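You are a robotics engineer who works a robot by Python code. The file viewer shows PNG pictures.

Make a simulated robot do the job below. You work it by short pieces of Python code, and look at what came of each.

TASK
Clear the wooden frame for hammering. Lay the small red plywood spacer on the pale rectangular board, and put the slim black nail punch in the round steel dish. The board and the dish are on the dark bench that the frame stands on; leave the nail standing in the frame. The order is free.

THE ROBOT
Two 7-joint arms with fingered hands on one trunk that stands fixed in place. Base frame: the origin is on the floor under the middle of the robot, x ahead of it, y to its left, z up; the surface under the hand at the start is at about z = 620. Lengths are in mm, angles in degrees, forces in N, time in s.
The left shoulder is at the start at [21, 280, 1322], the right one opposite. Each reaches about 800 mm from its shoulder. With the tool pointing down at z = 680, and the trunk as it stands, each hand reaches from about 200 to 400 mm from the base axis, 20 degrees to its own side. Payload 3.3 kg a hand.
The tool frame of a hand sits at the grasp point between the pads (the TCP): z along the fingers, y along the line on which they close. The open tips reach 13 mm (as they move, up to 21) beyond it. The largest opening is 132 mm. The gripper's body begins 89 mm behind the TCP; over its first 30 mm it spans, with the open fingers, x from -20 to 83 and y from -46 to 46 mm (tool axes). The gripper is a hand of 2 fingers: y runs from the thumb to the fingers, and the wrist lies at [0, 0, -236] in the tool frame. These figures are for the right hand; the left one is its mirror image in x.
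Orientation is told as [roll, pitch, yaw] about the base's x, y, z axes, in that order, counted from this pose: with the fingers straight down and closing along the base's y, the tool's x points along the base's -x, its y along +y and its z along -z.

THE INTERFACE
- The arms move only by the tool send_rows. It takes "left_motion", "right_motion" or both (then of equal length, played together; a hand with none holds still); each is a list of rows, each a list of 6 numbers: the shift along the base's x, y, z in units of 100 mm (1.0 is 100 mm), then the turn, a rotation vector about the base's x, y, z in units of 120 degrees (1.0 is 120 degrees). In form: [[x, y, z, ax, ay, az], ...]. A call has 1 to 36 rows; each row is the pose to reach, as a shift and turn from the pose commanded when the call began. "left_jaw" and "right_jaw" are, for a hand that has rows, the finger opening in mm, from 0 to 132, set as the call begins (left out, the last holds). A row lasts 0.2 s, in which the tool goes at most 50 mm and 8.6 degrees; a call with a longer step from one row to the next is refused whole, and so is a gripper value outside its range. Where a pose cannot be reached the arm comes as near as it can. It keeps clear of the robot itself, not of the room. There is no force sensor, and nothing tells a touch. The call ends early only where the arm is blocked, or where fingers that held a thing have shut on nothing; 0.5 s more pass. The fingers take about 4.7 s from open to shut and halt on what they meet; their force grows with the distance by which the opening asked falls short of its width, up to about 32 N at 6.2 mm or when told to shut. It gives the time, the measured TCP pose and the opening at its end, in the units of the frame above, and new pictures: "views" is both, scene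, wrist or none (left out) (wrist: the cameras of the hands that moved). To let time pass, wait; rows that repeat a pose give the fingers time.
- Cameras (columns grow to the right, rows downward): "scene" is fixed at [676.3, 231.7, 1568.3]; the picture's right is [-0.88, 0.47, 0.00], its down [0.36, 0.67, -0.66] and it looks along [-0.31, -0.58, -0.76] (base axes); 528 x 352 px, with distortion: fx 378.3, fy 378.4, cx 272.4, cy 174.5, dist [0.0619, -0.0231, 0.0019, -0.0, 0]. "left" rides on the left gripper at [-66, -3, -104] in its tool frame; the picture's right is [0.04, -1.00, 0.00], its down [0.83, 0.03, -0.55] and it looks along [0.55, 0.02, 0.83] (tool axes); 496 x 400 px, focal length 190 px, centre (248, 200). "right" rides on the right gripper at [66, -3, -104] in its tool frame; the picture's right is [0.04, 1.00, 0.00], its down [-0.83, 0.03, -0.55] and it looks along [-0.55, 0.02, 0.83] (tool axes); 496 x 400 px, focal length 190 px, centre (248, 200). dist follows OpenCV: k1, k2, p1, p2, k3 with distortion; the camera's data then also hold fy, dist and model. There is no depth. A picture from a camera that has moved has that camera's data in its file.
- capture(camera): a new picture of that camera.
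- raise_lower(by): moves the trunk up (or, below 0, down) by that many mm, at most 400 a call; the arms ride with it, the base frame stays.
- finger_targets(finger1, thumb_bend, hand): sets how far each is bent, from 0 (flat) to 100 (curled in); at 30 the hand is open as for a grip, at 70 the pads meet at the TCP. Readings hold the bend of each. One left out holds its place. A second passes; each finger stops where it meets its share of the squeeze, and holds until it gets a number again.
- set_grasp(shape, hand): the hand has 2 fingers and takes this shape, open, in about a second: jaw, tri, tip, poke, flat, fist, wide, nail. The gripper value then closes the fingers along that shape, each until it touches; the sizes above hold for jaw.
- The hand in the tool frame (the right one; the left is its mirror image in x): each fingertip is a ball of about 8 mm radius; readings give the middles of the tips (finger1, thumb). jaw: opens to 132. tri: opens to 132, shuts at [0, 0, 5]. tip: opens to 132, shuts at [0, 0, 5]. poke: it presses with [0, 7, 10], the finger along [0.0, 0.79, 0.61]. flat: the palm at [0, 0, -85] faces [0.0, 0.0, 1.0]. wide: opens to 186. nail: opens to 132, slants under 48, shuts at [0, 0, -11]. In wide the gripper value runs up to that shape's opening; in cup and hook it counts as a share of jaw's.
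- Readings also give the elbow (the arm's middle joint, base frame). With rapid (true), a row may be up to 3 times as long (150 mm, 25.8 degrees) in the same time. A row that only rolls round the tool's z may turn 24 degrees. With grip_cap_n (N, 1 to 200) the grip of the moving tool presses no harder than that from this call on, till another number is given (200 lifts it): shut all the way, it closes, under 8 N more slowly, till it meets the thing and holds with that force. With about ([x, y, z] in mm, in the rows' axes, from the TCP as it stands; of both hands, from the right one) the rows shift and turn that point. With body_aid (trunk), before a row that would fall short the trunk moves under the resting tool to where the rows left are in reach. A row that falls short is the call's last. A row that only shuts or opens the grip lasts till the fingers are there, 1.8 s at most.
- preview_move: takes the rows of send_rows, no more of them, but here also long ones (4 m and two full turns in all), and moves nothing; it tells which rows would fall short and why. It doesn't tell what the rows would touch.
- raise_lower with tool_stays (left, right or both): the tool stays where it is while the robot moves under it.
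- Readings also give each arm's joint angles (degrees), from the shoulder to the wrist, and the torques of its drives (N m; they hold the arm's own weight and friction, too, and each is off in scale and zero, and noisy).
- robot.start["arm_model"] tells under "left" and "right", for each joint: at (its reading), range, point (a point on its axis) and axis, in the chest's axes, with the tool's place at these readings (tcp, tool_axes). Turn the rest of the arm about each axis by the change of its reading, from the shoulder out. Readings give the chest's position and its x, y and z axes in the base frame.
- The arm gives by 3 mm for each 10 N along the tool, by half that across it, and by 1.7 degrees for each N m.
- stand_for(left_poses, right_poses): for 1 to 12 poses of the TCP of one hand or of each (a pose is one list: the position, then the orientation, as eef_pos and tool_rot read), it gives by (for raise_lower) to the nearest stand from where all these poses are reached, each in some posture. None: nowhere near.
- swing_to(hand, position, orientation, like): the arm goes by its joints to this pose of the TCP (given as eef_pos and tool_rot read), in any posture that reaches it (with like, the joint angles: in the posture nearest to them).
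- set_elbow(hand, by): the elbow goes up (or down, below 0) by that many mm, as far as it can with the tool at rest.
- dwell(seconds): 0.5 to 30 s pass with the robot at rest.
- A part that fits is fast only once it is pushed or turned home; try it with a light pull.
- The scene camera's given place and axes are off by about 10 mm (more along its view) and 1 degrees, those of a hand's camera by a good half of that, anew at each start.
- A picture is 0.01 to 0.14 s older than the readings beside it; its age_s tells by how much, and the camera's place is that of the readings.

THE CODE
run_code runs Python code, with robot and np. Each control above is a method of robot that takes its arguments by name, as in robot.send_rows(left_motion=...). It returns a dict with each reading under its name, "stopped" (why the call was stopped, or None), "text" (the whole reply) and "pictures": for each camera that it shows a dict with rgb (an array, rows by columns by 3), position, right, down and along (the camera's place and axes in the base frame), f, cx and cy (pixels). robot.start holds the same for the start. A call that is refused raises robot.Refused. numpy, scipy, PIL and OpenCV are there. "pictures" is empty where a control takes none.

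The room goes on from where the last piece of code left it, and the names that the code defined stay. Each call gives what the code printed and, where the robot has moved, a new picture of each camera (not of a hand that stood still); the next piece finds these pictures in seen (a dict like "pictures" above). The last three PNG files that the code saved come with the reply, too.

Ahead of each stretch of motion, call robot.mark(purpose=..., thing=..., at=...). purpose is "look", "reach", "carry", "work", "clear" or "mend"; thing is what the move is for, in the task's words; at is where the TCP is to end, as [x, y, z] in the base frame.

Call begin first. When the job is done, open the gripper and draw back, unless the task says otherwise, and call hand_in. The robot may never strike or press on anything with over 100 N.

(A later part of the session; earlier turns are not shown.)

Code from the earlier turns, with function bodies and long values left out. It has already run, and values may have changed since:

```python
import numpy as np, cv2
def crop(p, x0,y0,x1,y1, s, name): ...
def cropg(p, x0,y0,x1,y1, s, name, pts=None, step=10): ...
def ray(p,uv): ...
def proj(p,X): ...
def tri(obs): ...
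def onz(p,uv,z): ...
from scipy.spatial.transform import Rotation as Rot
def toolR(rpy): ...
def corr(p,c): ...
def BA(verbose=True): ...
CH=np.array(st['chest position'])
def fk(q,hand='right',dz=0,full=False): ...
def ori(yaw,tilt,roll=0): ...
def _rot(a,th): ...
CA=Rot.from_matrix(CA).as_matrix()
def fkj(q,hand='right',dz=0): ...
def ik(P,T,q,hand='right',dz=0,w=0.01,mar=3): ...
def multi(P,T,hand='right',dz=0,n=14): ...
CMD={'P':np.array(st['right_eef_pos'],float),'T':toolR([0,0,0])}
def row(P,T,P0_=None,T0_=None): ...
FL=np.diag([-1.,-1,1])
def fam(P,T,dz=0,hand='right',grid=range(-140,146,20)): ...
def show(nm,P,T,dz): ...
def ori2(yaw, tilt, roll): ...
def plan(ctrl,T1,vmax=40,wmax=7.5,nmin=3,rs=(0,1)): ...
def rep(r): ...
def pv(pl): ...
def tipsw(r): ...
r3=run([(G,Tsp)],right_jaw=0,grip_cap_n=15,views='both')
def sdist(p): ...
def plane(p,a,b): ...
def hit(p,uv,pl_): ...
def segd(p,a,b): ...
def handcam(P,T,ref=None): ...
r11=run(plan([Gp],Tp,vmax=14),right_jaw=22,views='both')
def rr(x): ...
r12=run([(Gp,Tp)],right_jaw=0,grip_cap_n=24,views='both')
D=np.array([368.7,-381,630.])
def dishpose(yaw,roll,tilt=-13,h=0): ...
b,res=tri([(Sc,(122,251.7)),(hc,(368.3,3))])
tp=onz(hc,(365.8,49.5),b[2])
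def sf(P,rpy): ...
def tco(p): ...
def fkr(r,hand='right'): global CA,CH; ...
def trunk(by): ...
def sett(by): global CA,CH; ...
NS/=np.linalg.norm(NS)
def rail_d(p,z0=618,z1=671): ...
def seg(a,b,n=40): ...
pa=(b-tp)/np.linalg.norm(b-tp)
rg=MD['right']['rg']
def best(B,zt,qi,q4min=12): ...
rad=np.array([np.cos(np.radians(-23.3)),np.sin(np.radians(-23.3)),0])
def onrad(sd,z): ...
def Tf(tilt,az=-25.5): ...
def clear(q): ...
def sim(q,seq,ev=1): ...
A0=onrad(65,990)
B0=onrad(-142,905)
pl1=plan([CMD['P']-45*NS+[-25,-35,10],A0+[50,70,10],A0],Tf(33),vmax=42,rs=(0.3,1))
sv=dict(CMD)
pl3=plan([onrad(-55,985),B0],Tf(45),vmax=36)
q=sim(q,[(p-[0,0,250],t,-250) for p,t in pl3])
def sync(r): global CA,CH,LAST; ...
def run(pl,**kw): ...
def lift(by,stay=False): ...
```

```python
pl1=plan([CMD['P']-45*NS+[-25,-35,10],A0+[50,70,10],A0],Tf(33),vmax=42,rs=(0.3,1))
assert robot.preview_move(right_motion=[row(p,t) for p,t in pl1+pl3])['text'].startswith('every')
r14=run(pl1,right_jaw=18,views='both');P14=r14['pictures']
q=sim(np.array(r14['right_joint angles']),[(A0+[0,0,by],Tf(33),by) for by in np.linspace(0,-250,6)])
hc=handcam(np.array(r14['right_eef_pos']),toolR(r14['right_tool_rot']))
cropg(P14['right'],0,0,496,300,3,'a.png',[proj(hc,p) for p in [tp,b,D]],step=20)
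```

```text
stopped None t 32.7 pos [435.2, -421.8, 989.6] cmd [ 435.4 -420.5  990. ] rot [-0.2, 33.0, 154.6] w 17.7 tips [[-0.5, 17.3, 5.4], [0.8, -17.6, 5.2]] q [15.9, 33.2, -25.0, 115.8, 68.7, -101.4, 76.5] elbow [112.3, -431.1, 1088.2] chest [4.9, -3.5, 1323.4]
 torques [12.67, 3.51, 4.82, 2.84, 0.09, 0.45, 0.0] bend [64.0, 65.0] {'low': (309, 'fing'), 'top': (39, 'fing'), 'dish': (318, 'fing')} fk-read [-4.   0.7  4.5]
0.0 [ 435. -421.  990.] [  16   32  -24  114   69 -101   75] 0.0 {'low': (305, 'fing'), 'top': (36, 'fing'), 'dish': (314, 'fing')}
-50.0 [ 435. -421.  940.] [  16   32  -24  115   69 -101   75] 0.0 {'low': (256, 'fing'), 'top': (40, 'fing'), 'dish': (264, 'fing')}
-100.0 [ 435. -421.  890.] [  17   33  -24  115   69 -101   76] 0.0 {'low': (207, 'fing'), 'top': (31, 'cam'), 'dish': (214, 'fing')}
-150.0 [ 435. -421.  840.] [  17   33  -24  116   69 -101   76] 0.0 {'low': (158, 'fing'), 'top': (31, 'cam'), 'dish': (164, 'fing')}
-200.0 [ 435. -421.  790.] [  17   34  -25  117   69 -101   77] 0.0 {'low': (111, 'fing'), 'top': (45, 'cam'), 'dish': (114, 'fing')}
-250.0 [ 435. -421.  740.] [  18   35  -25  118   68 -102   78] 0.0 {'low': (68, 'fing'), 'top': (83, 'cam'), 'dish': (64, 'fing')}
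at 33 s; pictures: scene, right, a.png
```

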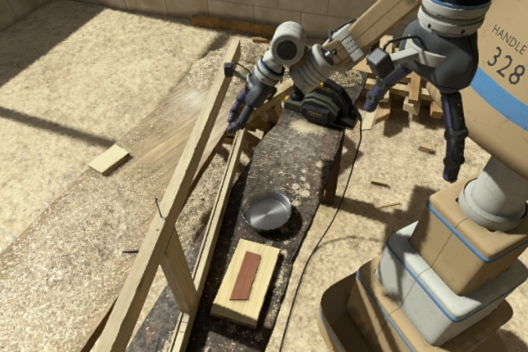

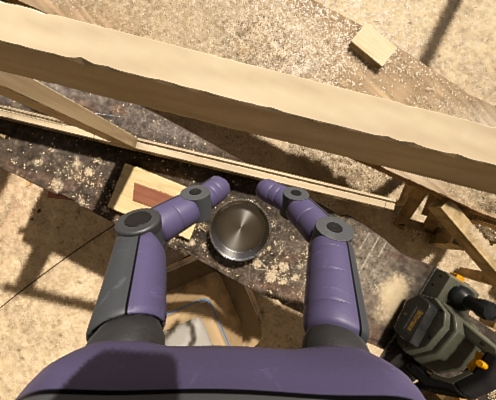

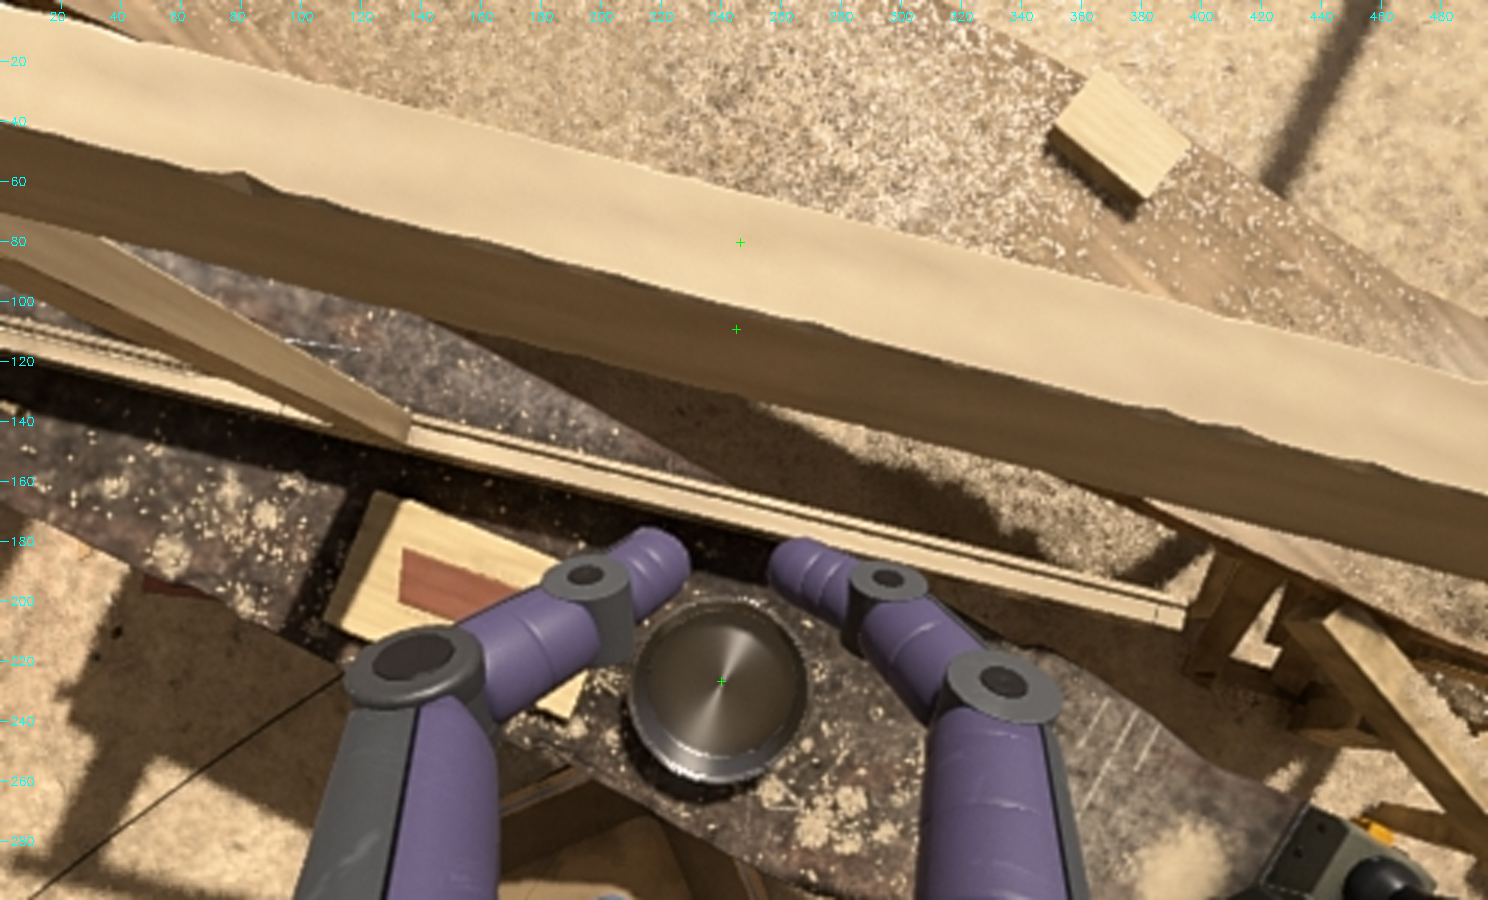

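```python
def nullwalk(q,P,T,sign,n=60,step=4,hand='right'):
    out=[q];prev=None
    for i in range(n):
        _,_,pts,J=fkj(q);v=np.linalg.svd(J)[2][-1]
        if prev is None: v=v*np.sign(v[2])*sign
        elif v@prev<0: v=-v
        prev=v;q=q+step*v
        for k in range(3):
            p,t,_,J=fkj(q);q=q-np.linalg.pinv(J)@np.r_[p-P,cv2.Rodrigues(t@T.T)[0].ravel()*300]
        if np.any(q<rg[:,0]) or np.any(q>rg[:,1]): break
        out.append(q)
    return out
def shownull(q,ev=4,n=90):
    P,T,_,_=fkj(q)
    for sg in (1,-1):
        w=nullwalk(q,P,T,sg,n=n)
        for k in sorted(set(list(range(0,len(w),ev))+[len(w)-1])): print(sg,np.round(w[k]).astype(int),np.round(fkj(w[k])[2][3]),clear(w[k]))
q=sim(np.array(r14['right_joint angles']),[(A0-[0,0,250],Tf(33),-250)]+[(p-[0,0,250],t,-250) for p,t in pl3])
shownull(q,6)
pv(pl3)
```

```text
-250 [ 435. -421.  740.] [  18   35  -25  118   68 -102   78] 0.0 {'low': (68, 'fing'), 'top': (83, 'cam'), 'dish': (64, 'fing')}
-250 [ 451. -427.  739.] [ 19  31 -21 114  69 -99  72] 0.0 {'low': (58, 'fing'), 'top': (77, 'cam'), 'dish': (66, 'fing')}
-250 [ 473. -437.  736.] [ 21  23 -14 108  68 -94  63] 0.0 {'low': (48, 'fing'), 'top': (74, 'cam'), 'dish': (73, 'fing')}
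-250 [ 499. -448.  731.] [ 24  12  -2 101  60 -86  56] 0.0 {'low': (42, 'fing'), 'top': (78, 'cam'), 'dish': (87, 'fing')}
-250 [ 527. -460.  722.] [ 28   3  10  94  48 -77  54] 0.0 {'low': (38, 'fing'), 'top': (65, 'wrist'), 'dish': (105, 'fing')}
-250 [ 554. -472.  710.] [ 32  -1  19  86  37 -68  56] 0.0 {'low': (49, 'fing'), 'top': (54, 'wrist'), 'dish': (105, 'hand')}
-250 [ 580. -483.  695.] [ 36  -2  25  77  28 -60  59] 0.0 {'low': (60, 'fing'), 'top': (53, 'wrist'), 'dish': (106, 'hand')}
-250 [ 602. -492.  680.] [ 40  -1  29  67  22 -52  62] 0.0 {'low': (48, 'hand'), 'top': (63, 'wrist'), 'dish': (109, 'hand')}
-250 [ 619. -500.  666.] [ 43   1  31  57  18 -45  64] 0.0 {'low': (43, 'hand'), 'top': (76, 'wrist'), 'dish': (110, 'hand')}
-250 [ 631. -505.  655.] [ 46   3  32  49  16 -39  66] 0.0 {'low': (42, 'hand'), 'top': (88, 'wrist'), 'dish': (110, 'hand')}
1 [ 46   3  32  49  16 -39  66] [ 246. -310.  870.] {'low': (42, 'hand'), 'top': (88, 'wrist'), 'dish': (110, 'hand')}
1 [ 51  -1  46  48  20 -35  49] [ 261. -293.  884.] {'low': (42, 'hand'), 'top': (85, 'wrist'), 'dish': (110, 'hand')}
1 [ 56  -4  61  48  22 -30  32] [ 276. -282.  903.] {'low': (42, 'hand'), 'top': (79, 'wrist'), 'dish': (110, 'hand')}
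1 [ 63  -6  77  47  23 -25  16] [ 289. -277.  924.] {'low': (42, 'hand'), 'top': (69, 'wrist'), 'dish': (110, 'hand')}
1 [ 69  -6  93  48  22 -20   0] [ 301. -279.  946.] {'low': (42, 'hand'), 'top': (60, 'wrist'), 'dish': (110, 'hand')}
1 [ 75  -4 110  48  19 -16 -15] [ 310. -286.  967.] {'low': (42, 'hand'), 'top': (54, 'wrist'), 'dish': (110, 'hand')}
1 [ 81  -1 126  49  15 -13 -31] [ 316. -298.  987.] {'low': (42, 'hand'), 'top': (51, 'wrist'), 'dish': (110, 'hand')}
1 [ 85   4 142  50  10 -10 -46] [ 319. -315. 1004.] {'low': (42, 'hand'), 'top': (49, 'wrist'), 'dish': (110, 'hand')}
1 [ 86   5 145  50   9 -10 -49] [ 319. -319. 1006.] {'low': (42, 'hand'), 'top': (49, 'wrist'), 'dish': (110, 'hand')}
-1 [ 46   3  32  49  16 -39  66] [ 246. -310.  870.] {'low': (42, 'hand'), 'top': (88, 'wrist'), 'dish': (110, 'hand')}
-1 [ 42   9  19  50  10 -42  84] [ 233. -332.  861.] {'low': (42, 'hand'), 'top': (88, 'wrist'), 'dish': (110, 'hand')}
-1 [ 40  15   7  50   3 -44 102] [ 223. -358.  860.] {'low': (42, 'hand'), 'top': (88, 'wrist'), 'dish': (110, 'hand')}
-1 [ 40  22  -6  50  -4 -44 120] [ 218. -384.  867.] {'low': (42, 'hand'), 'top': (88, 'wrist'), 'dish': (110, 'hand')}
-1 [ 42  28 -19  50 -11 -42 137] [ 218. -407.  881.] {'low': (42, 'hand'), 'top': (86, 'wrist'), 'dish': (110, 'hand')}
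-1 [ 46  33 -34  49 -16 -39 154] [ 223. -425.  899.] {'low': (42, 'hand'), 'top': (76, 'wrist'), 'dish': (110, 'hand')}
-1 [ 52  37 -50  48 -20 -35 170] [ 231. -436.  919.] {'low': (42, 'hand'), 'top': (63, 'wrist'), 'dish': (110, 'hand')}
every row is in reach
right fingertips at the last pose, as now bent (base frame): [[626.0, -522.0, 902.0], [641.0, -492.0, 902.0]]
at 33 s; pictures: scene
```

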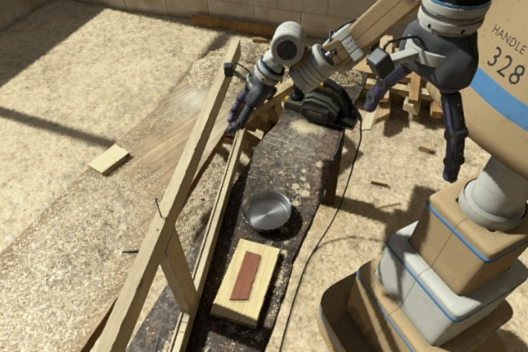

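```python
r15=lift(-250)
P15={k:robot.capture(camera=k)['pictures'][k] for k in ['right','scene']}
h14=handcam(np.array(r14['right_eef_pos']),toolR(r14['right_tool_rot']))
h15=handcam(np.array(r15['right_eef_pos']),toolR(r15['right_tool_rot']))
TV=np.array([0.593,0.805,0]);TV/=np.linalg.norm(TV)
def fpt(s,t,z): return NS*(665-s)+TV*t+[0,0,z]
rp=[fpt(s_,t_,671) for s_ in (-12,12) for t_ in (-200,-120,-60,0,100)]
cropg(P15['right'],0,0,496,300,3,'a.png',[proj(h15,p) for p in [tp,b,D]+rp],step=20)
cropg(P15['scene'],190,60,330,240,6,'b.png')
pv(pl3)
```

```text
stopped None t 36.3 pos [435.2, -421.4, 741.8] cmd [ 435.4 -420.5  740. ] rot [-0.3, 33.0, 154.6] w 17.7 tips [[-0.5, 17.3, 5.4], [0.8, -17.6, 5.2]] q [12.4, 27.8, -12.5, 121.2, 47.9, -100.0, 86.4] elbow [99.8, -409.4, 817.1] chest [18.8, -1.5, 1072.6]
 torques [10.0, 3.31, 3.98, 3.16, 0.15, 0.48, -0.01] bend [64.0, 65.0] {'low': (75, 'fing'), 'top': (81, 'cam'), 'dish': (69, 'fing')} fk-read [-3.8  2.4  3.3]
 left [344.6, -11.6, 992.1] [0.1, 0.0, -0.1] [0.997, 0.0001, -0.0771] [-354.0, 407.0]
right hand would fall short: row 1, 2, 3, 4, 5 (row 1: joint 6 at its end (1 is at the shoulder); short by 169.0 mm and 0.0 degrees; another posture of the arm reaches the last pose; with body_aid the robot looks for a place from which the rows are in reach)
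right fingertips at the last pose, as now bent (base frame): [[626.0, -522.0, 902.0], [641.0, -492.0, 902.0]]
at 36 s; pictures: scene, right, left, a.png, b.png
```

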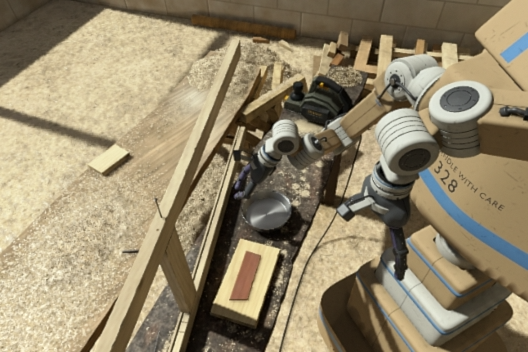

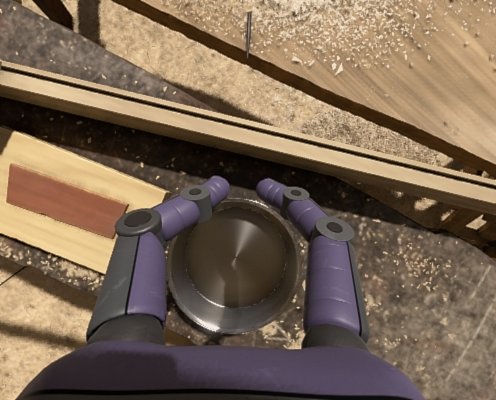

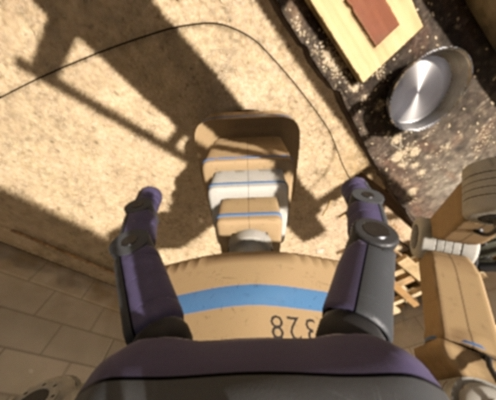

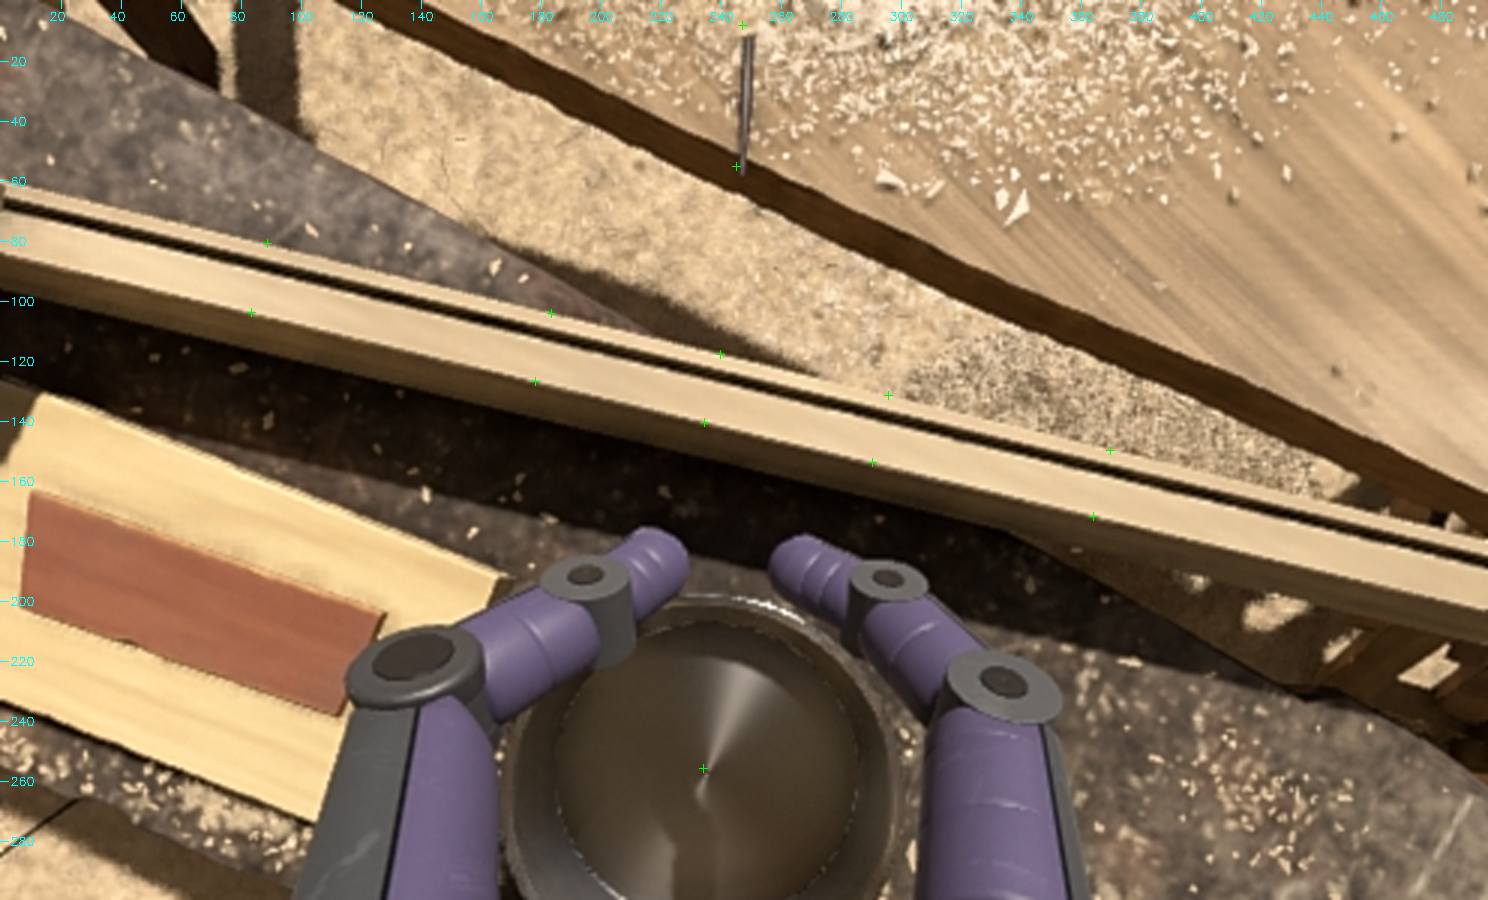

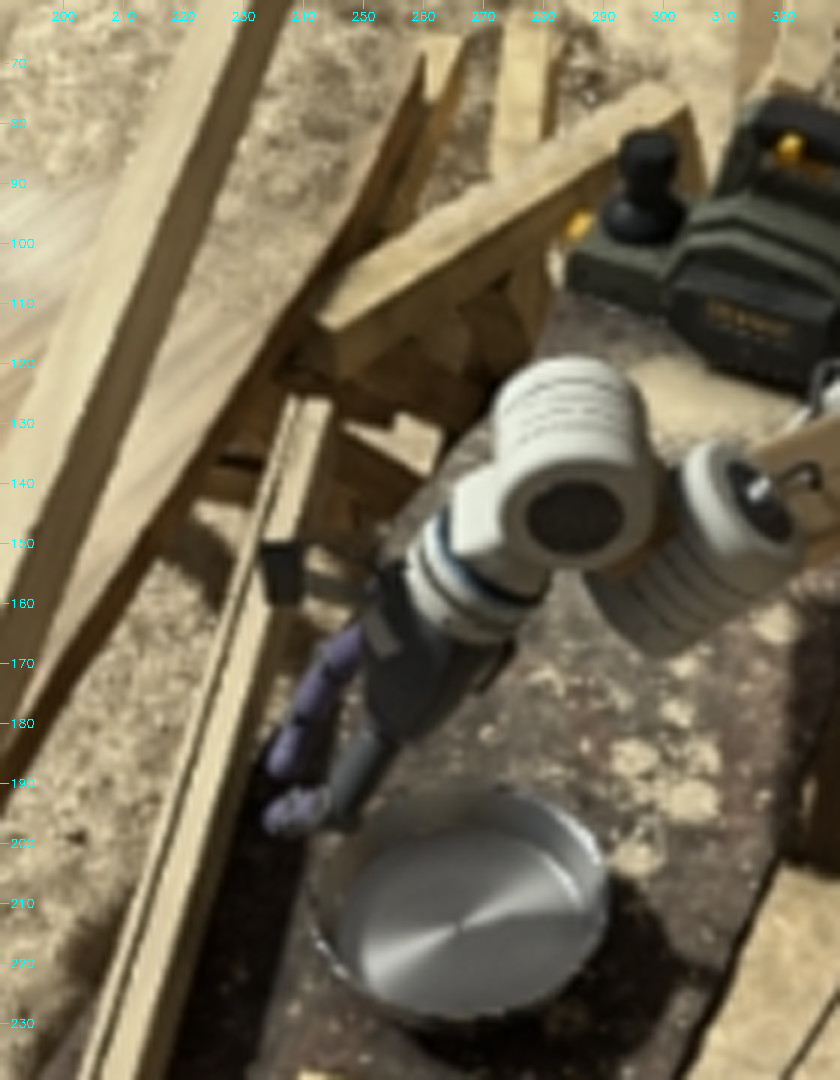

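```python
B1=onrad(-150,652)
pl3=plan([onrad(-58,735),B1],Tf(46),vmax=32)
txt=robot.preview_move(right_motion=[row(p,t) for p,t in pl3])['text'];print(txt)
def simh(q,pl,ev=1):
    for i,(p,t) in enumerate(pl):
        q,e=ik(np.array(p,float),t,q,mar=5)
        if i%ev==0 or i==len(pl)-1: print(np.round(p),np.round(q).astype(int),round(e,1),clear(q))
    return q
q=simh(np.array(r15['right_joint angles']),pl3)
assert txt.startswith('every')
r16=run(pl3,views='both');P16=r16['pictures']
h16=handcam(np.array(r16['right_eef_pos']),toolR(r16['right_tool_rot']))
cropg(P16['right'],0,0,496,400,3,'a.png',[proj(h16,p) for p in [tp,b,D]+rp],step=20)
shownull(np.array(r16['right_joint angles']),8)
```

```text
every row is in reach
right fingertips at the last pose, as now bent (base frame): [[634.0, -526.0, 649.0], [648.0, -495.0, 649.0]]
[ 449. -427.  739.] [ 15  24 -10 116  48 -97  82] 0.0 {'low': (59, 'fing'), 'top': (78, 'cam'), 'dish': (66, 'fing')}
[ 469. -435.  737.] [ 17  20  -6 111  47 -93  77] 0.0 {'low': (49, 'fing'), 'top': (74, 'cam'), 'dish': (72, 'fing')}
[ 492. -445.  732.] [ 20  14  -1 105  44 -87  72] 0.0 {'low': (43, 'fing'), 'top': (76, 'cam'), 'dish': (83, 'fing')}
[ 518. -456.  725.] [ 24   8   6  98  38 -80  69] 0.0 {'low': (38, 'fing'), 'top': (71, 'wrist'), 'dish': (100, 'fing')}
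[ 544. -467.  716.] [ 28   4  13  90  31 -73  69] 0.0 {'low': (44, 'fing'), 'top': (58, 'wrist'), 'dish': (106, 'hand')}
[ 569. -478.  703.] [ 32   3  18  81  25 -65  70] 0.0 {'low': (56, 'fing'), 'top': (53, 'wrist'), 'dish': (106, 'hand')}
[ 592. -488.  689.] [ 36   3  21  72  19 -57  72] 0.0 {'low': (54, 'hand'), 'top': (57, 'wrist'), 'dish': (108, 'hand')}
[ 612. -497.  675.] [ 39   4  23  62  16 -50  74] 0.0 {'low': (46, 'hand'), 'top': (69, 'wrist'), 'dish': (111, 'hand')}
[ 628. -503.  662.] [ 43   6  24  52  13 -43  75] 0.0 {'low': (44, 'hand'), 'top': (83, 'wrist'), 'dish': (112, 'hand')}
[ 638. -508.  652.] [ 46   7  25  43  12 -37  76] 0.0 {'low': (43, 'hand'), 'top': (93, 'wrist'), 'dish': (110, 'hand')}
stopped None t 39.4 pos [638.1, -508.9, 652.2] cmd [ 638.2 -507.8  652. ] rot [0.1, 46.1, 154.6] w 17.7 tips [[-0.5, 17.3, 5.4], [0.8, -17.6, 5.2]] q [45.3, 5.3, 28.1, 46.4, 13.0, -37.6, 71.7] elbow [243.3, -319.3, 869.9] chest [19.0, -1.5, 1072.1]
 torques [19.87, 2.32, -1.34, 4.07, -0.22, 0.42, 0.03] bend [64.0, 65.0] {'low': (44, 'hand'), 'top': (91, 'wrist'), 'dish': (110, 'hand')} fk-read [-3.2  1.   3.6]
1 [ 45   5  28  46  13 -38  72] [ 243. -320.  870.] {'low': (44, 'hand'), 'top': (91, 'wrist'), 'dish': (110, 'hand')}
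1 [ 51  -1  47  45  18 -33  49] [ 261. -297.  888.] {'low': (44, 'hand'), 'top': (87, 'wrist'), 'dish': (110, 'hand')}
1 [ 59  -4  68  45  21 -26  27] [ 279. -286.  912.] {'low': (44, 'hand'), 'top': (78, 'wrist'), 'dish': (110, 'hand')}
1 [ 67  -5  89  45  20 -20   5] [ 295. -284.  939.] {'low': (44, 'hand'), 'top': (65, 'wrist'), 'dish': (110, 'hand')}
1 [ 75  -3 111  46  17 -15 -16] [ 307. -292.  966.] {'low': (44, 'hand'), 'top': (57, 'wrist'), 'dish': (110, 'hand')}
1 [ 82   2 133  47  11 -11 -37] [ 313. -309.  989.] {'low': (44, 'hand'), 'top': (53, 'wrist'), 'dish': (110, 'hand')}
1 [ 85   6 146  47   7  -9 -50] [ 315. -324. 1001.] {'low': (44, 'hand'), 'top': (52, 'wrist'), 'dish': (110, 'hand')}
-1 [ 45   5  28  46  13 -38  72] [ 243. -320.  870.] {'low': (44, 'hand'), 'top': (91, 'wrist'), 'dish': (110, 'hand')}
-1 [ 42  13  10  47   5 -41  96] [ 228. -351.  864.] {'low': (44, 'hand'), 'top': (91, 'wrist'), 'dish': (110, 'hand')}
-1 [ 41  22  -7  47  -3 -41 119] [ 220. -384.  871.] {'low': (44, 'hand'), 'top': (91, 'wrist'), 'dish': (110, 'hand')}
-1 [ 45  29 -26  47 -11 -39 143] [ 222. -411.  890.] {'low': (44, 'hand'), 'top': (85, 'wrist'), 'dish': (110, 'hand')}
-1 [ 51  35 -47  46 -17 -34 164] [ 230. -430.  914.] {'low': (44, 'hand'), 'top': (70, 'wrist'), 'dish': (110, 'hand')}
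-1 [ 54  36 -55  45 -18 -33 172] [ 234. -434.  924.] {'low': (44, 'hand'), 'top': (64, 'wrist'), 'dish': (110, 'hand')}
at 39 s; pictures: scene, right, a.png
```

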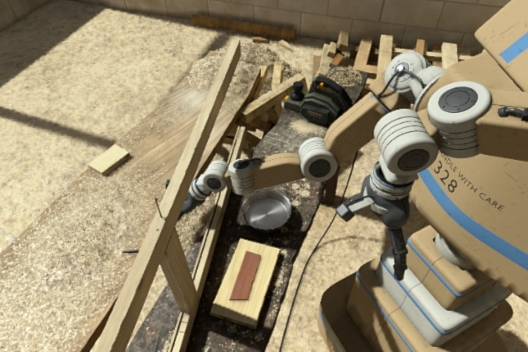

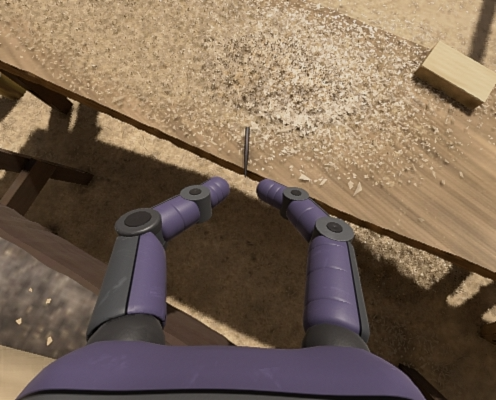

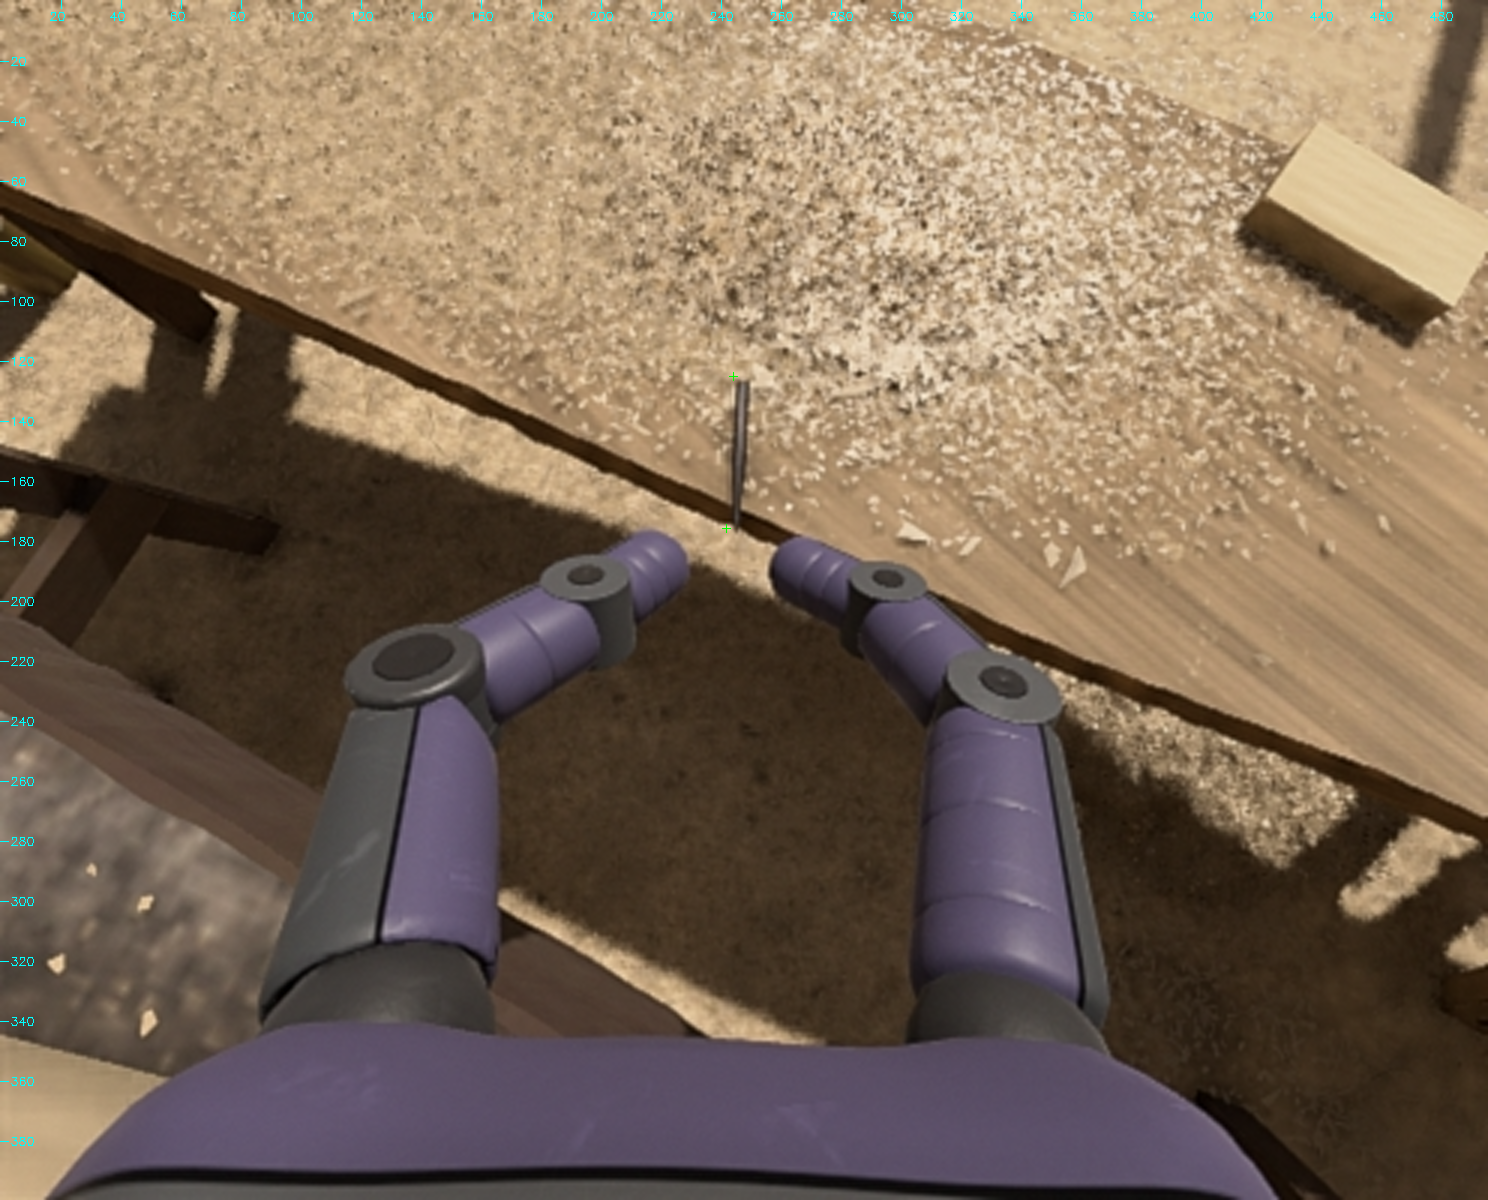

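```python
r17=robot.set_elbow(hand='right',by=115);sync(r17)
assert r17['stopped'] is None and r17['right_joint angles'][2]>110
r18=lift(-190,stay=True)
shownull(np.array(r18['right_joint angles']),8)
```

```text
stopped None t 41.6 pos [637.7, -508.8, 651.8] cmd [ 638.2 -507.8  652. ] rot [0.2, 46.1, 154.6] w 17.7 tips [[-0.5, 17.3, 5.4], [0.8, -17.6, 5.2]] q [79.6, 0.1, 126.2, 46.5, 13.2, -11.9, -30.1] elbow [311.7, -304.0, 981.3] chest [19.2, -1.5, 1072.5]
 torques [21.92, 0.26, -4.67, -1.26, -0.62, -0.29, 0.06] bend [64.0, 65.0] {'low': (43, 'hand'), 'top': (55, 'wrist'), 'dish': (109, 'hand')} fk-read [-3.8  0.7  3.1]
stopped None t 44.9 pos [638.1, -509.8, 652.3] cmd [ 638.2 -507.8  652. ] rot [0.1, 46.1, 154.5] w 17.7 tips [[-0.5, 17.3, 5.4], [0.8, -17.6, 5.2]] q [117.6, -12.0, 116.0, 84.2, 37.1, -17.9, -46.2] elbow [347.3, -241.8, 940.3] chest [51.6, -0.4, 883.0]
 torques [22.43, -1.44, -7.04, -1.4, -0.5, -0.3, 0.01] bend [64.0, 65.0] {'low': (45, 'hand'), 'top': (45, 'wrist'), 'dish': (112, 'hand')} fk-read [-3.5  2.9  6.3]
 left [345.1, -10.8, 801.1] [0.1, 0.0, -0.1] [0.9734, 0.0003, -0.229] [-164.0, 597.0]
1 [118 -12 116  84  37 -18 -46] [ 351. -243.  941.] {'low': (45, 'hand'), 'top': (45, 'wrist'), 'dish': (112, 'hand')}
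1 [128  -4 136  86  23 -12 -60] [ 340. -278.  986.] {'low': (45, 'hand'), 'top': (46, 'wrist'), 'dish': (112, 'hand')}
1 [132   1 146  86  15 -10 -68] [ 332. -301. 1002.] {'low': (45, 'hand'), 'top': (47, 'wrist'), 'dish': (112, 'hand')}
-1 [118 -12 116  84  37 -18 -46] [ 351. -243.  941.] {'low': (45, 'hand'), 'top': (45, 'wrist'), 'dish': (112, 'hand')}
-1 [105 -16  95  82  49 -26 -33] [ 354. -226.  889.] {'low': (45, 'hand'), 'top': (45, 'wrist'), 'dish': (112, 'hand')}
-1 [ 92 -16  73  80  58 -36 -19] [ 351. -226.  836.] {'low': (45, 'hand'), 'top': (51, 'wrist'), 'dish': (112, 'hand')}
-1 [ 80 -11  51  78  65 -48  -5] [ 341. -243.  786.] {'low': (45, 'hand'), 'top': (64, 'wrist'), 'dish': (84, 'elbow')}
-1 [ 70  -4  31  78  66 -61  12] [ 325. -273.  743.] {'low': (45, 'hand'), 'top': (84, 'wrist'), 'dish': (35, 'elbow')}
-1 [ 62   4  16  80  60 -73  33] [ 303. -309.  711.] {'low': (45, 'hand'), 'top': (88, 'wrist'), 'dish': (-2, 'elbow')}
-1 [ 56  11   9  83  43 -79  57] [ 282. -337.  691.] {'low': (45, 'hand'), 'top': (88, 'wrist'), 'dish': (-20, 'elbow')}
-1 [ 53  14  10  86  21 -81  79] [ 267. -356.  682.] {'low': (45, 'hand'), 'top': (88, 'wrist'), 'dish': (-22, 'elbow')}
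-1 [ 51  18  12  87  -3 -82 101] [ 259. -372.  680.] {'low': (45, 'hand'), 'top': (88, 'wrist'), 'dish': (-18, 'elbow')}
-1 [ 52  21  13  86 -26 -81 122] [ 257. -389.  687.] {'low': (45, 'hand'), 'top': (88, 'wrist'), 'dish': (-12, 'elbow')}
-1 [ 54  26  10  83 -47 -78 145] [ 257. -413.  704.] {'low': (45, 'hand'), 'top': (88, 'wrist'), 'dish': (1, 'elbow')}
-1 [ 58  35   0  79 -62 -71 168] [ 257. -444.  732.] {'low': (45, 'hand'), 'top': (84, 'wrist'), 'dish': (31, 'elbow')}
-1 [ 59  36  -2  79 -63 -70 170] [ 256. -448.  736.] {'low': (45, 'hand'), 'top': (81, 'wrist'), 'dish': (36, 'elbow')}
at 45 s; pictures: scene, left
```

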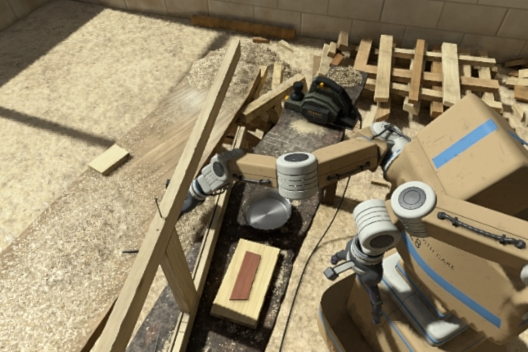

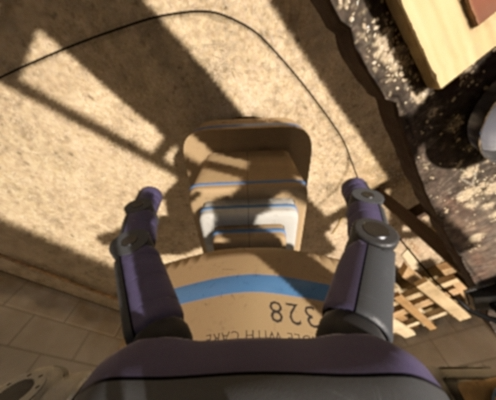

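```python
B2=tp-20*pa+[0,0,105]
pl=plan([B2],Tf(38),vmax=26)
txt=robot.preview_move(right_motion=[row(p,t) for p,t in pl])['text'];print(txt)
q=simh(np.array(LAST['right_joint angles']),pl)
assert txt.startswith('every') and min(v[0] for v in clear(q).values())>25
r19=run(pl,views='both');P19=r19['pictures']
h19=handcam(np.array(r19['right_eef_pos']),toolR(r19['right_tool_rot']))
cropg(P19['right'],180,70,340,210,8,'a.png',[proj(h19,p) for p in [tp,b]])
cropg(P16['right'],210,110,330,200,10,'b.png',[proj(h16,p) for p in [tp,b]])
cropg(P15['right'],210,0,330,80,10,'c.png',[proj(h15,p) for p in [tp,b]])
```

```text
every row is in reach
right fingertips at the last pose, as now bent (base frame): [[689.0, -549.0, 562.0], [704.0, -518.0, 562.0]]
[ 645. -511.  642.] [115 -10 117  79  36 -16 -44] 0.0 {'low': (43, 'hand'), 'top': (51, 'wrist'), 'dish': (111, 'hand')}
[ 655. -515.  627.] [113  -7 118  72  35 -12 -42] 0.0 {'low': (43, 'hand'), 'top': (58, 'wrist'), 'dish': (113, 'hand')}
[ 666. -519.  609.] [110  -3 119  63  35  -8 -40] 0.0 {'low': (44, 'hand'), 'top': (69, 'wrist'), 'dish': (113, 'wrist')}
[ 678. -524.  591.] [107   2 120  53  34  -3 -38] 0.0 {'low': (47, 'hand'), 'top': (83, 'wrist'), 'dish': (115, 'wrist')}
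[ 688. -528.  576.] [104   7 123  41  34   4 -36] 0.0 {'low': (50, 'hand'), 'top': (97, 'fore'), 'dish': (118, 'wrist')}
[ 694. -531.  566.] [101  12 126  30  33  11 -35] 0.0 {'low': (52, 'hand'), 'top': (106, 'fore'), 'dish': (120, 'wrist')}
stopped None t 47.1 pos [694.3, -532.3, 564.7] cmd [ 694.2 -531.1  566.1] rot [0.0, 38.2, 154.2] w 17.7 tips [[-0.5, 17.3, 5.4], [0.8, -17.6, 5.2]] q [101.7, 9.2, 122.0, 34.1, 34.4, 6.7, -32.6] elbow [351.5, -353.4, 860.6] chest [51.7, -0.8, 883.2]
 torques [24.18, -0.86, -3.72, -1.68, -0.64, -0.25, 0.02] bend [64.0, 65.0] {'low': (52, 'hand'), 'top': (101, 'fore'), 'dish': (121, 'wrist')} fk-read [-1.9  3.2  6.3]
at 47 s; pictures: scene, right, a.png, b.png, c.png
```

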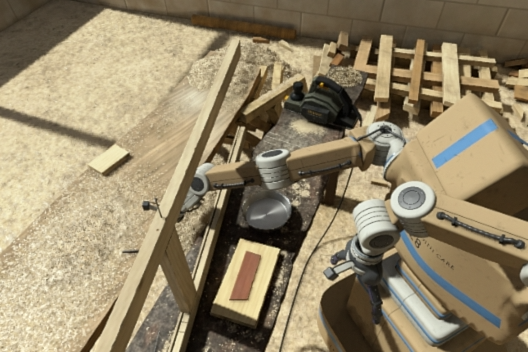

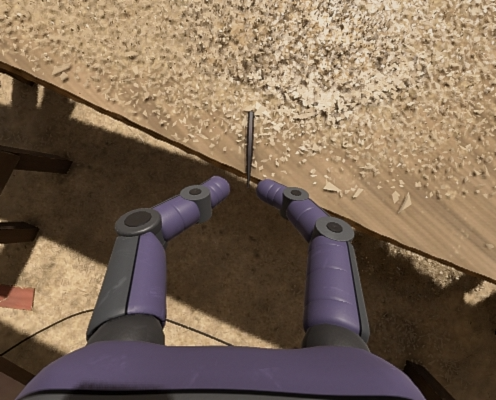

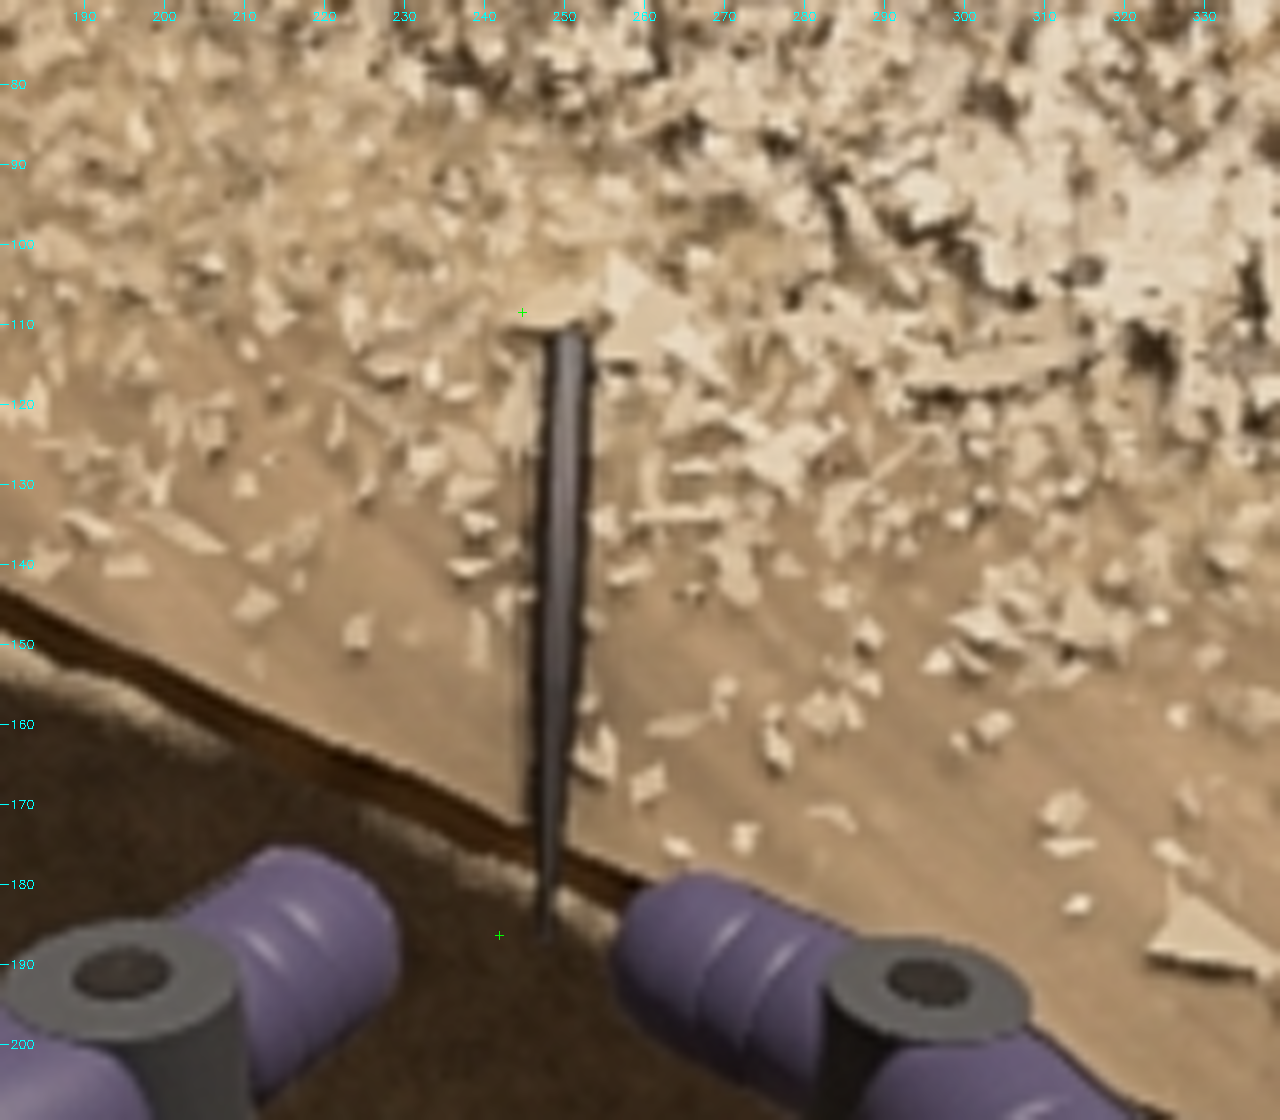

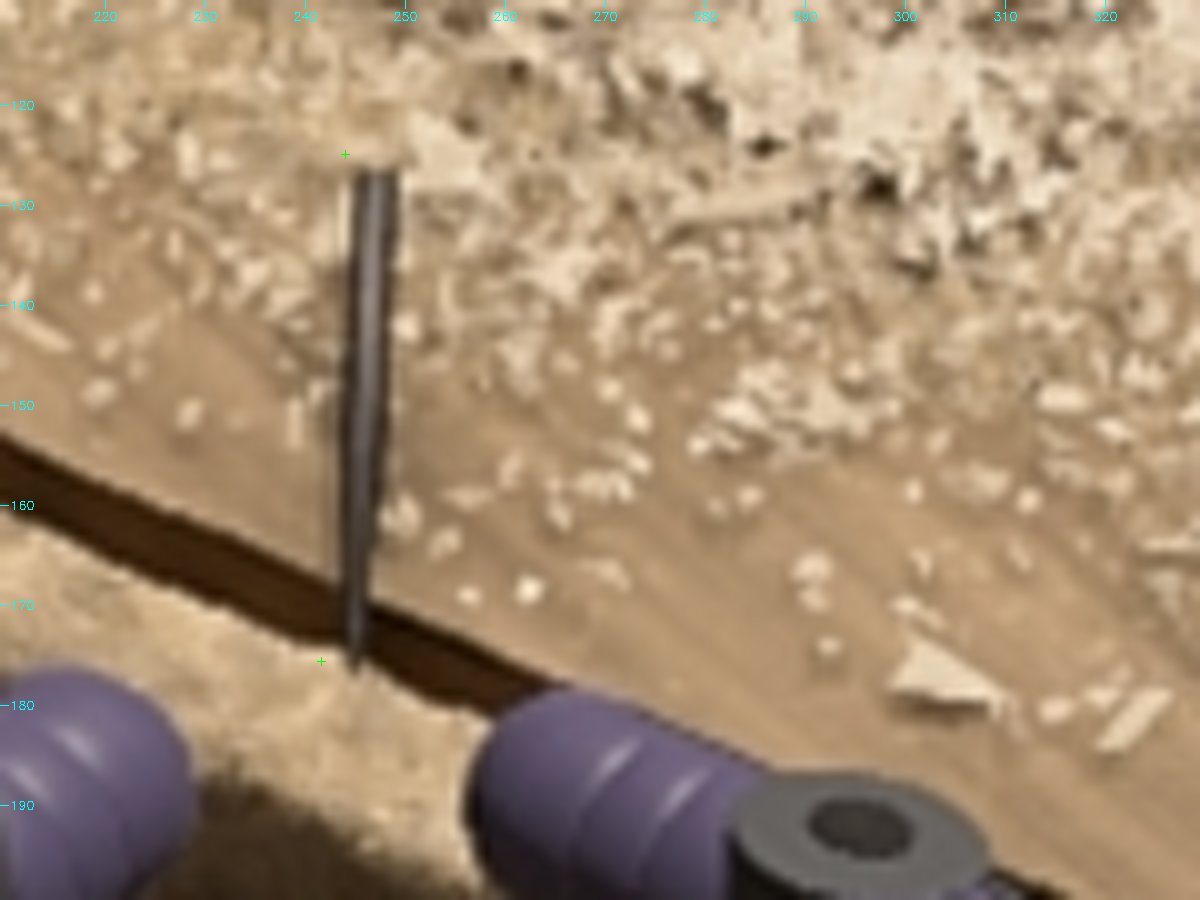

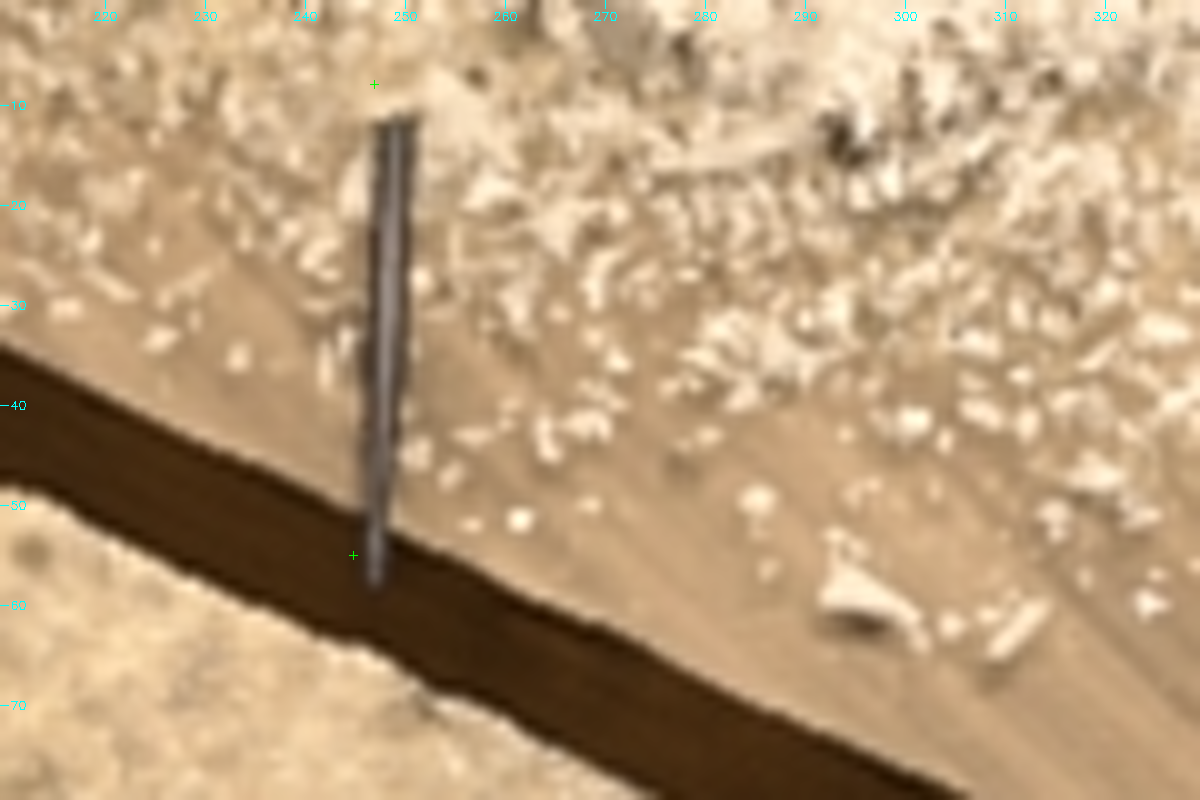

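```python
FEAT={'tip':[(246.8,58.3),(245,176.7),(247.3,187.5)],'A':[(261.5,51.4),(262.3,168.4),(272.3,174)],'B':[(256.4,52),(256.3,169),(264.2,175.3)],'C':[(286,56.4),(292.4,174.2),(314.2,182.6)],'D':[(233.3,35.3),(228,151),(224,149)],'buttvis':[(249,11.3),(247.1,126.3),(250.5,110.7)]}
FX={}
for k,v in FEAT.items():
    FX[k],e=tri(list(zip([h15,h16,h19],v)));print(k,FX[k],e)
r20=lift(-163,stay=True)
shownull(np.array(r20['right_joint angles']),8,n=40)
print(fkj(np.array(r20['right_joint angles']))[2])
```

```text
tip [ 710.5 -545.3  451.6] [1.3, 0.8, 1.2]
A [ 713.9 -581.8  448.9] [1.3, 0.5, 1.5]
B [ 716.8 -571.1  449.2] [1.6, 0.7, 1.9]
C [ 681.6 -626.3  451.9] [1.5, 0.6, 1.1]
D [ 769.8 -537.4  448.8] [0.6, 1.1, 1.6]
buttvis [ 802.8 -589.6  451. ] [1.4, 0.5, 1.5]
stopped None t 50.1 pos [693.9, -530.9, 566.9] cmd [ 694.2 -531.1  566.1] rot [0.0, 38.3, 154.2] w 17.7 tips [[-0.5, 17.3, 5.4], [0.8, -17.6, 5.2]] q [137.8, -1.3, 109.5, 62.3, 52.5, 4.4, -42.1] elbow [382.7, -300.3, 813.7] chest [93.8, -1.7, 718.8]
 torques [21.29, -1.83, -5.21, -2.07, -0.54, -0.25, 0.05] bend [64.0, 65.0] {'low': (52, 'hand'), 'top': (99, 'wrist'), 'dish': (84, 'upper')} fk-read [-3.8  0.3  6.1]
 left [345.2, -10.2, 639.6] [0.0, -0.1, -0.2] [0.9016, 0.0007, -0.4326] [-1.0, 760.0]
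1 [138  -1 110  62  52   4 -42] [ 382. -300.  815.] {'low': (52, 'hand'), 'top': (99, 'wrist'), 'dish': (84, 'upper')}
1 [146   2 129  67  37  13 -57] [ 367. -314.  846.] {'low': (52, 'hand'), 'top': (107, 'wrist'), 'dish': (100, 'upper')}
1 [153   9 147  70  18  18 -72] [ 350. -338.  867.] {'low': (52, 'hand'), 'top': (109, 'fore'), 'dish': (111, 'upper')}
-1 [138  -1 110  62  52   4 -42] [ 382. -300.  815.] {'low': (52, 'hand'), 'top': (99, 'wrist'), 'dish': (84, 'upper')}
-1 [129  -2  89  57  65  -8 -29] [ 392. -296.  782.] {'low': (52, 'hand'), 'top': (94, 'wrist'), 'dish': (63, 'upper')}
-1 [121  -1  68  52  73 -24 -16] [ 398. -301.  749.] {'low': (52, 'hand'), 'top': (97, 'wrist'), 'dish': (32, 'elbow')}
-1 [113   2  47  48  78 -43  -5] [ 399. -312.  720.] {'low': (52, 'hand'), 'top': (109, 'wrist'), 'dish': (2, 'elbow')}
-1 [106   7  26  47  79 -62   7] [ 396. -326.  691.] {'low': (48, 'fore'), 'top': (131, 'wrist'), 'dish': (-27, 'elbow')}
-1 [ 99  13   8  51  74 -79  23] [ 388. -347.  660.] {'low': (22, 'fore'), 'top': (157, 'wrist'), 'dish': (-58, 'elbow')}
[[ 108.2 -213.9  713. ]
 [ 108.3 -280.   712.9]
 [ 189.  -277.9  746.2]
 [ 381.6 -299.9  815.2]
 [ 513.8 -450.   811. ]
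 [ 557.7 -466.7  758. ]
 [ 588.5 -481.6  714.9]]
at 50 s; pictures: scene, left
```

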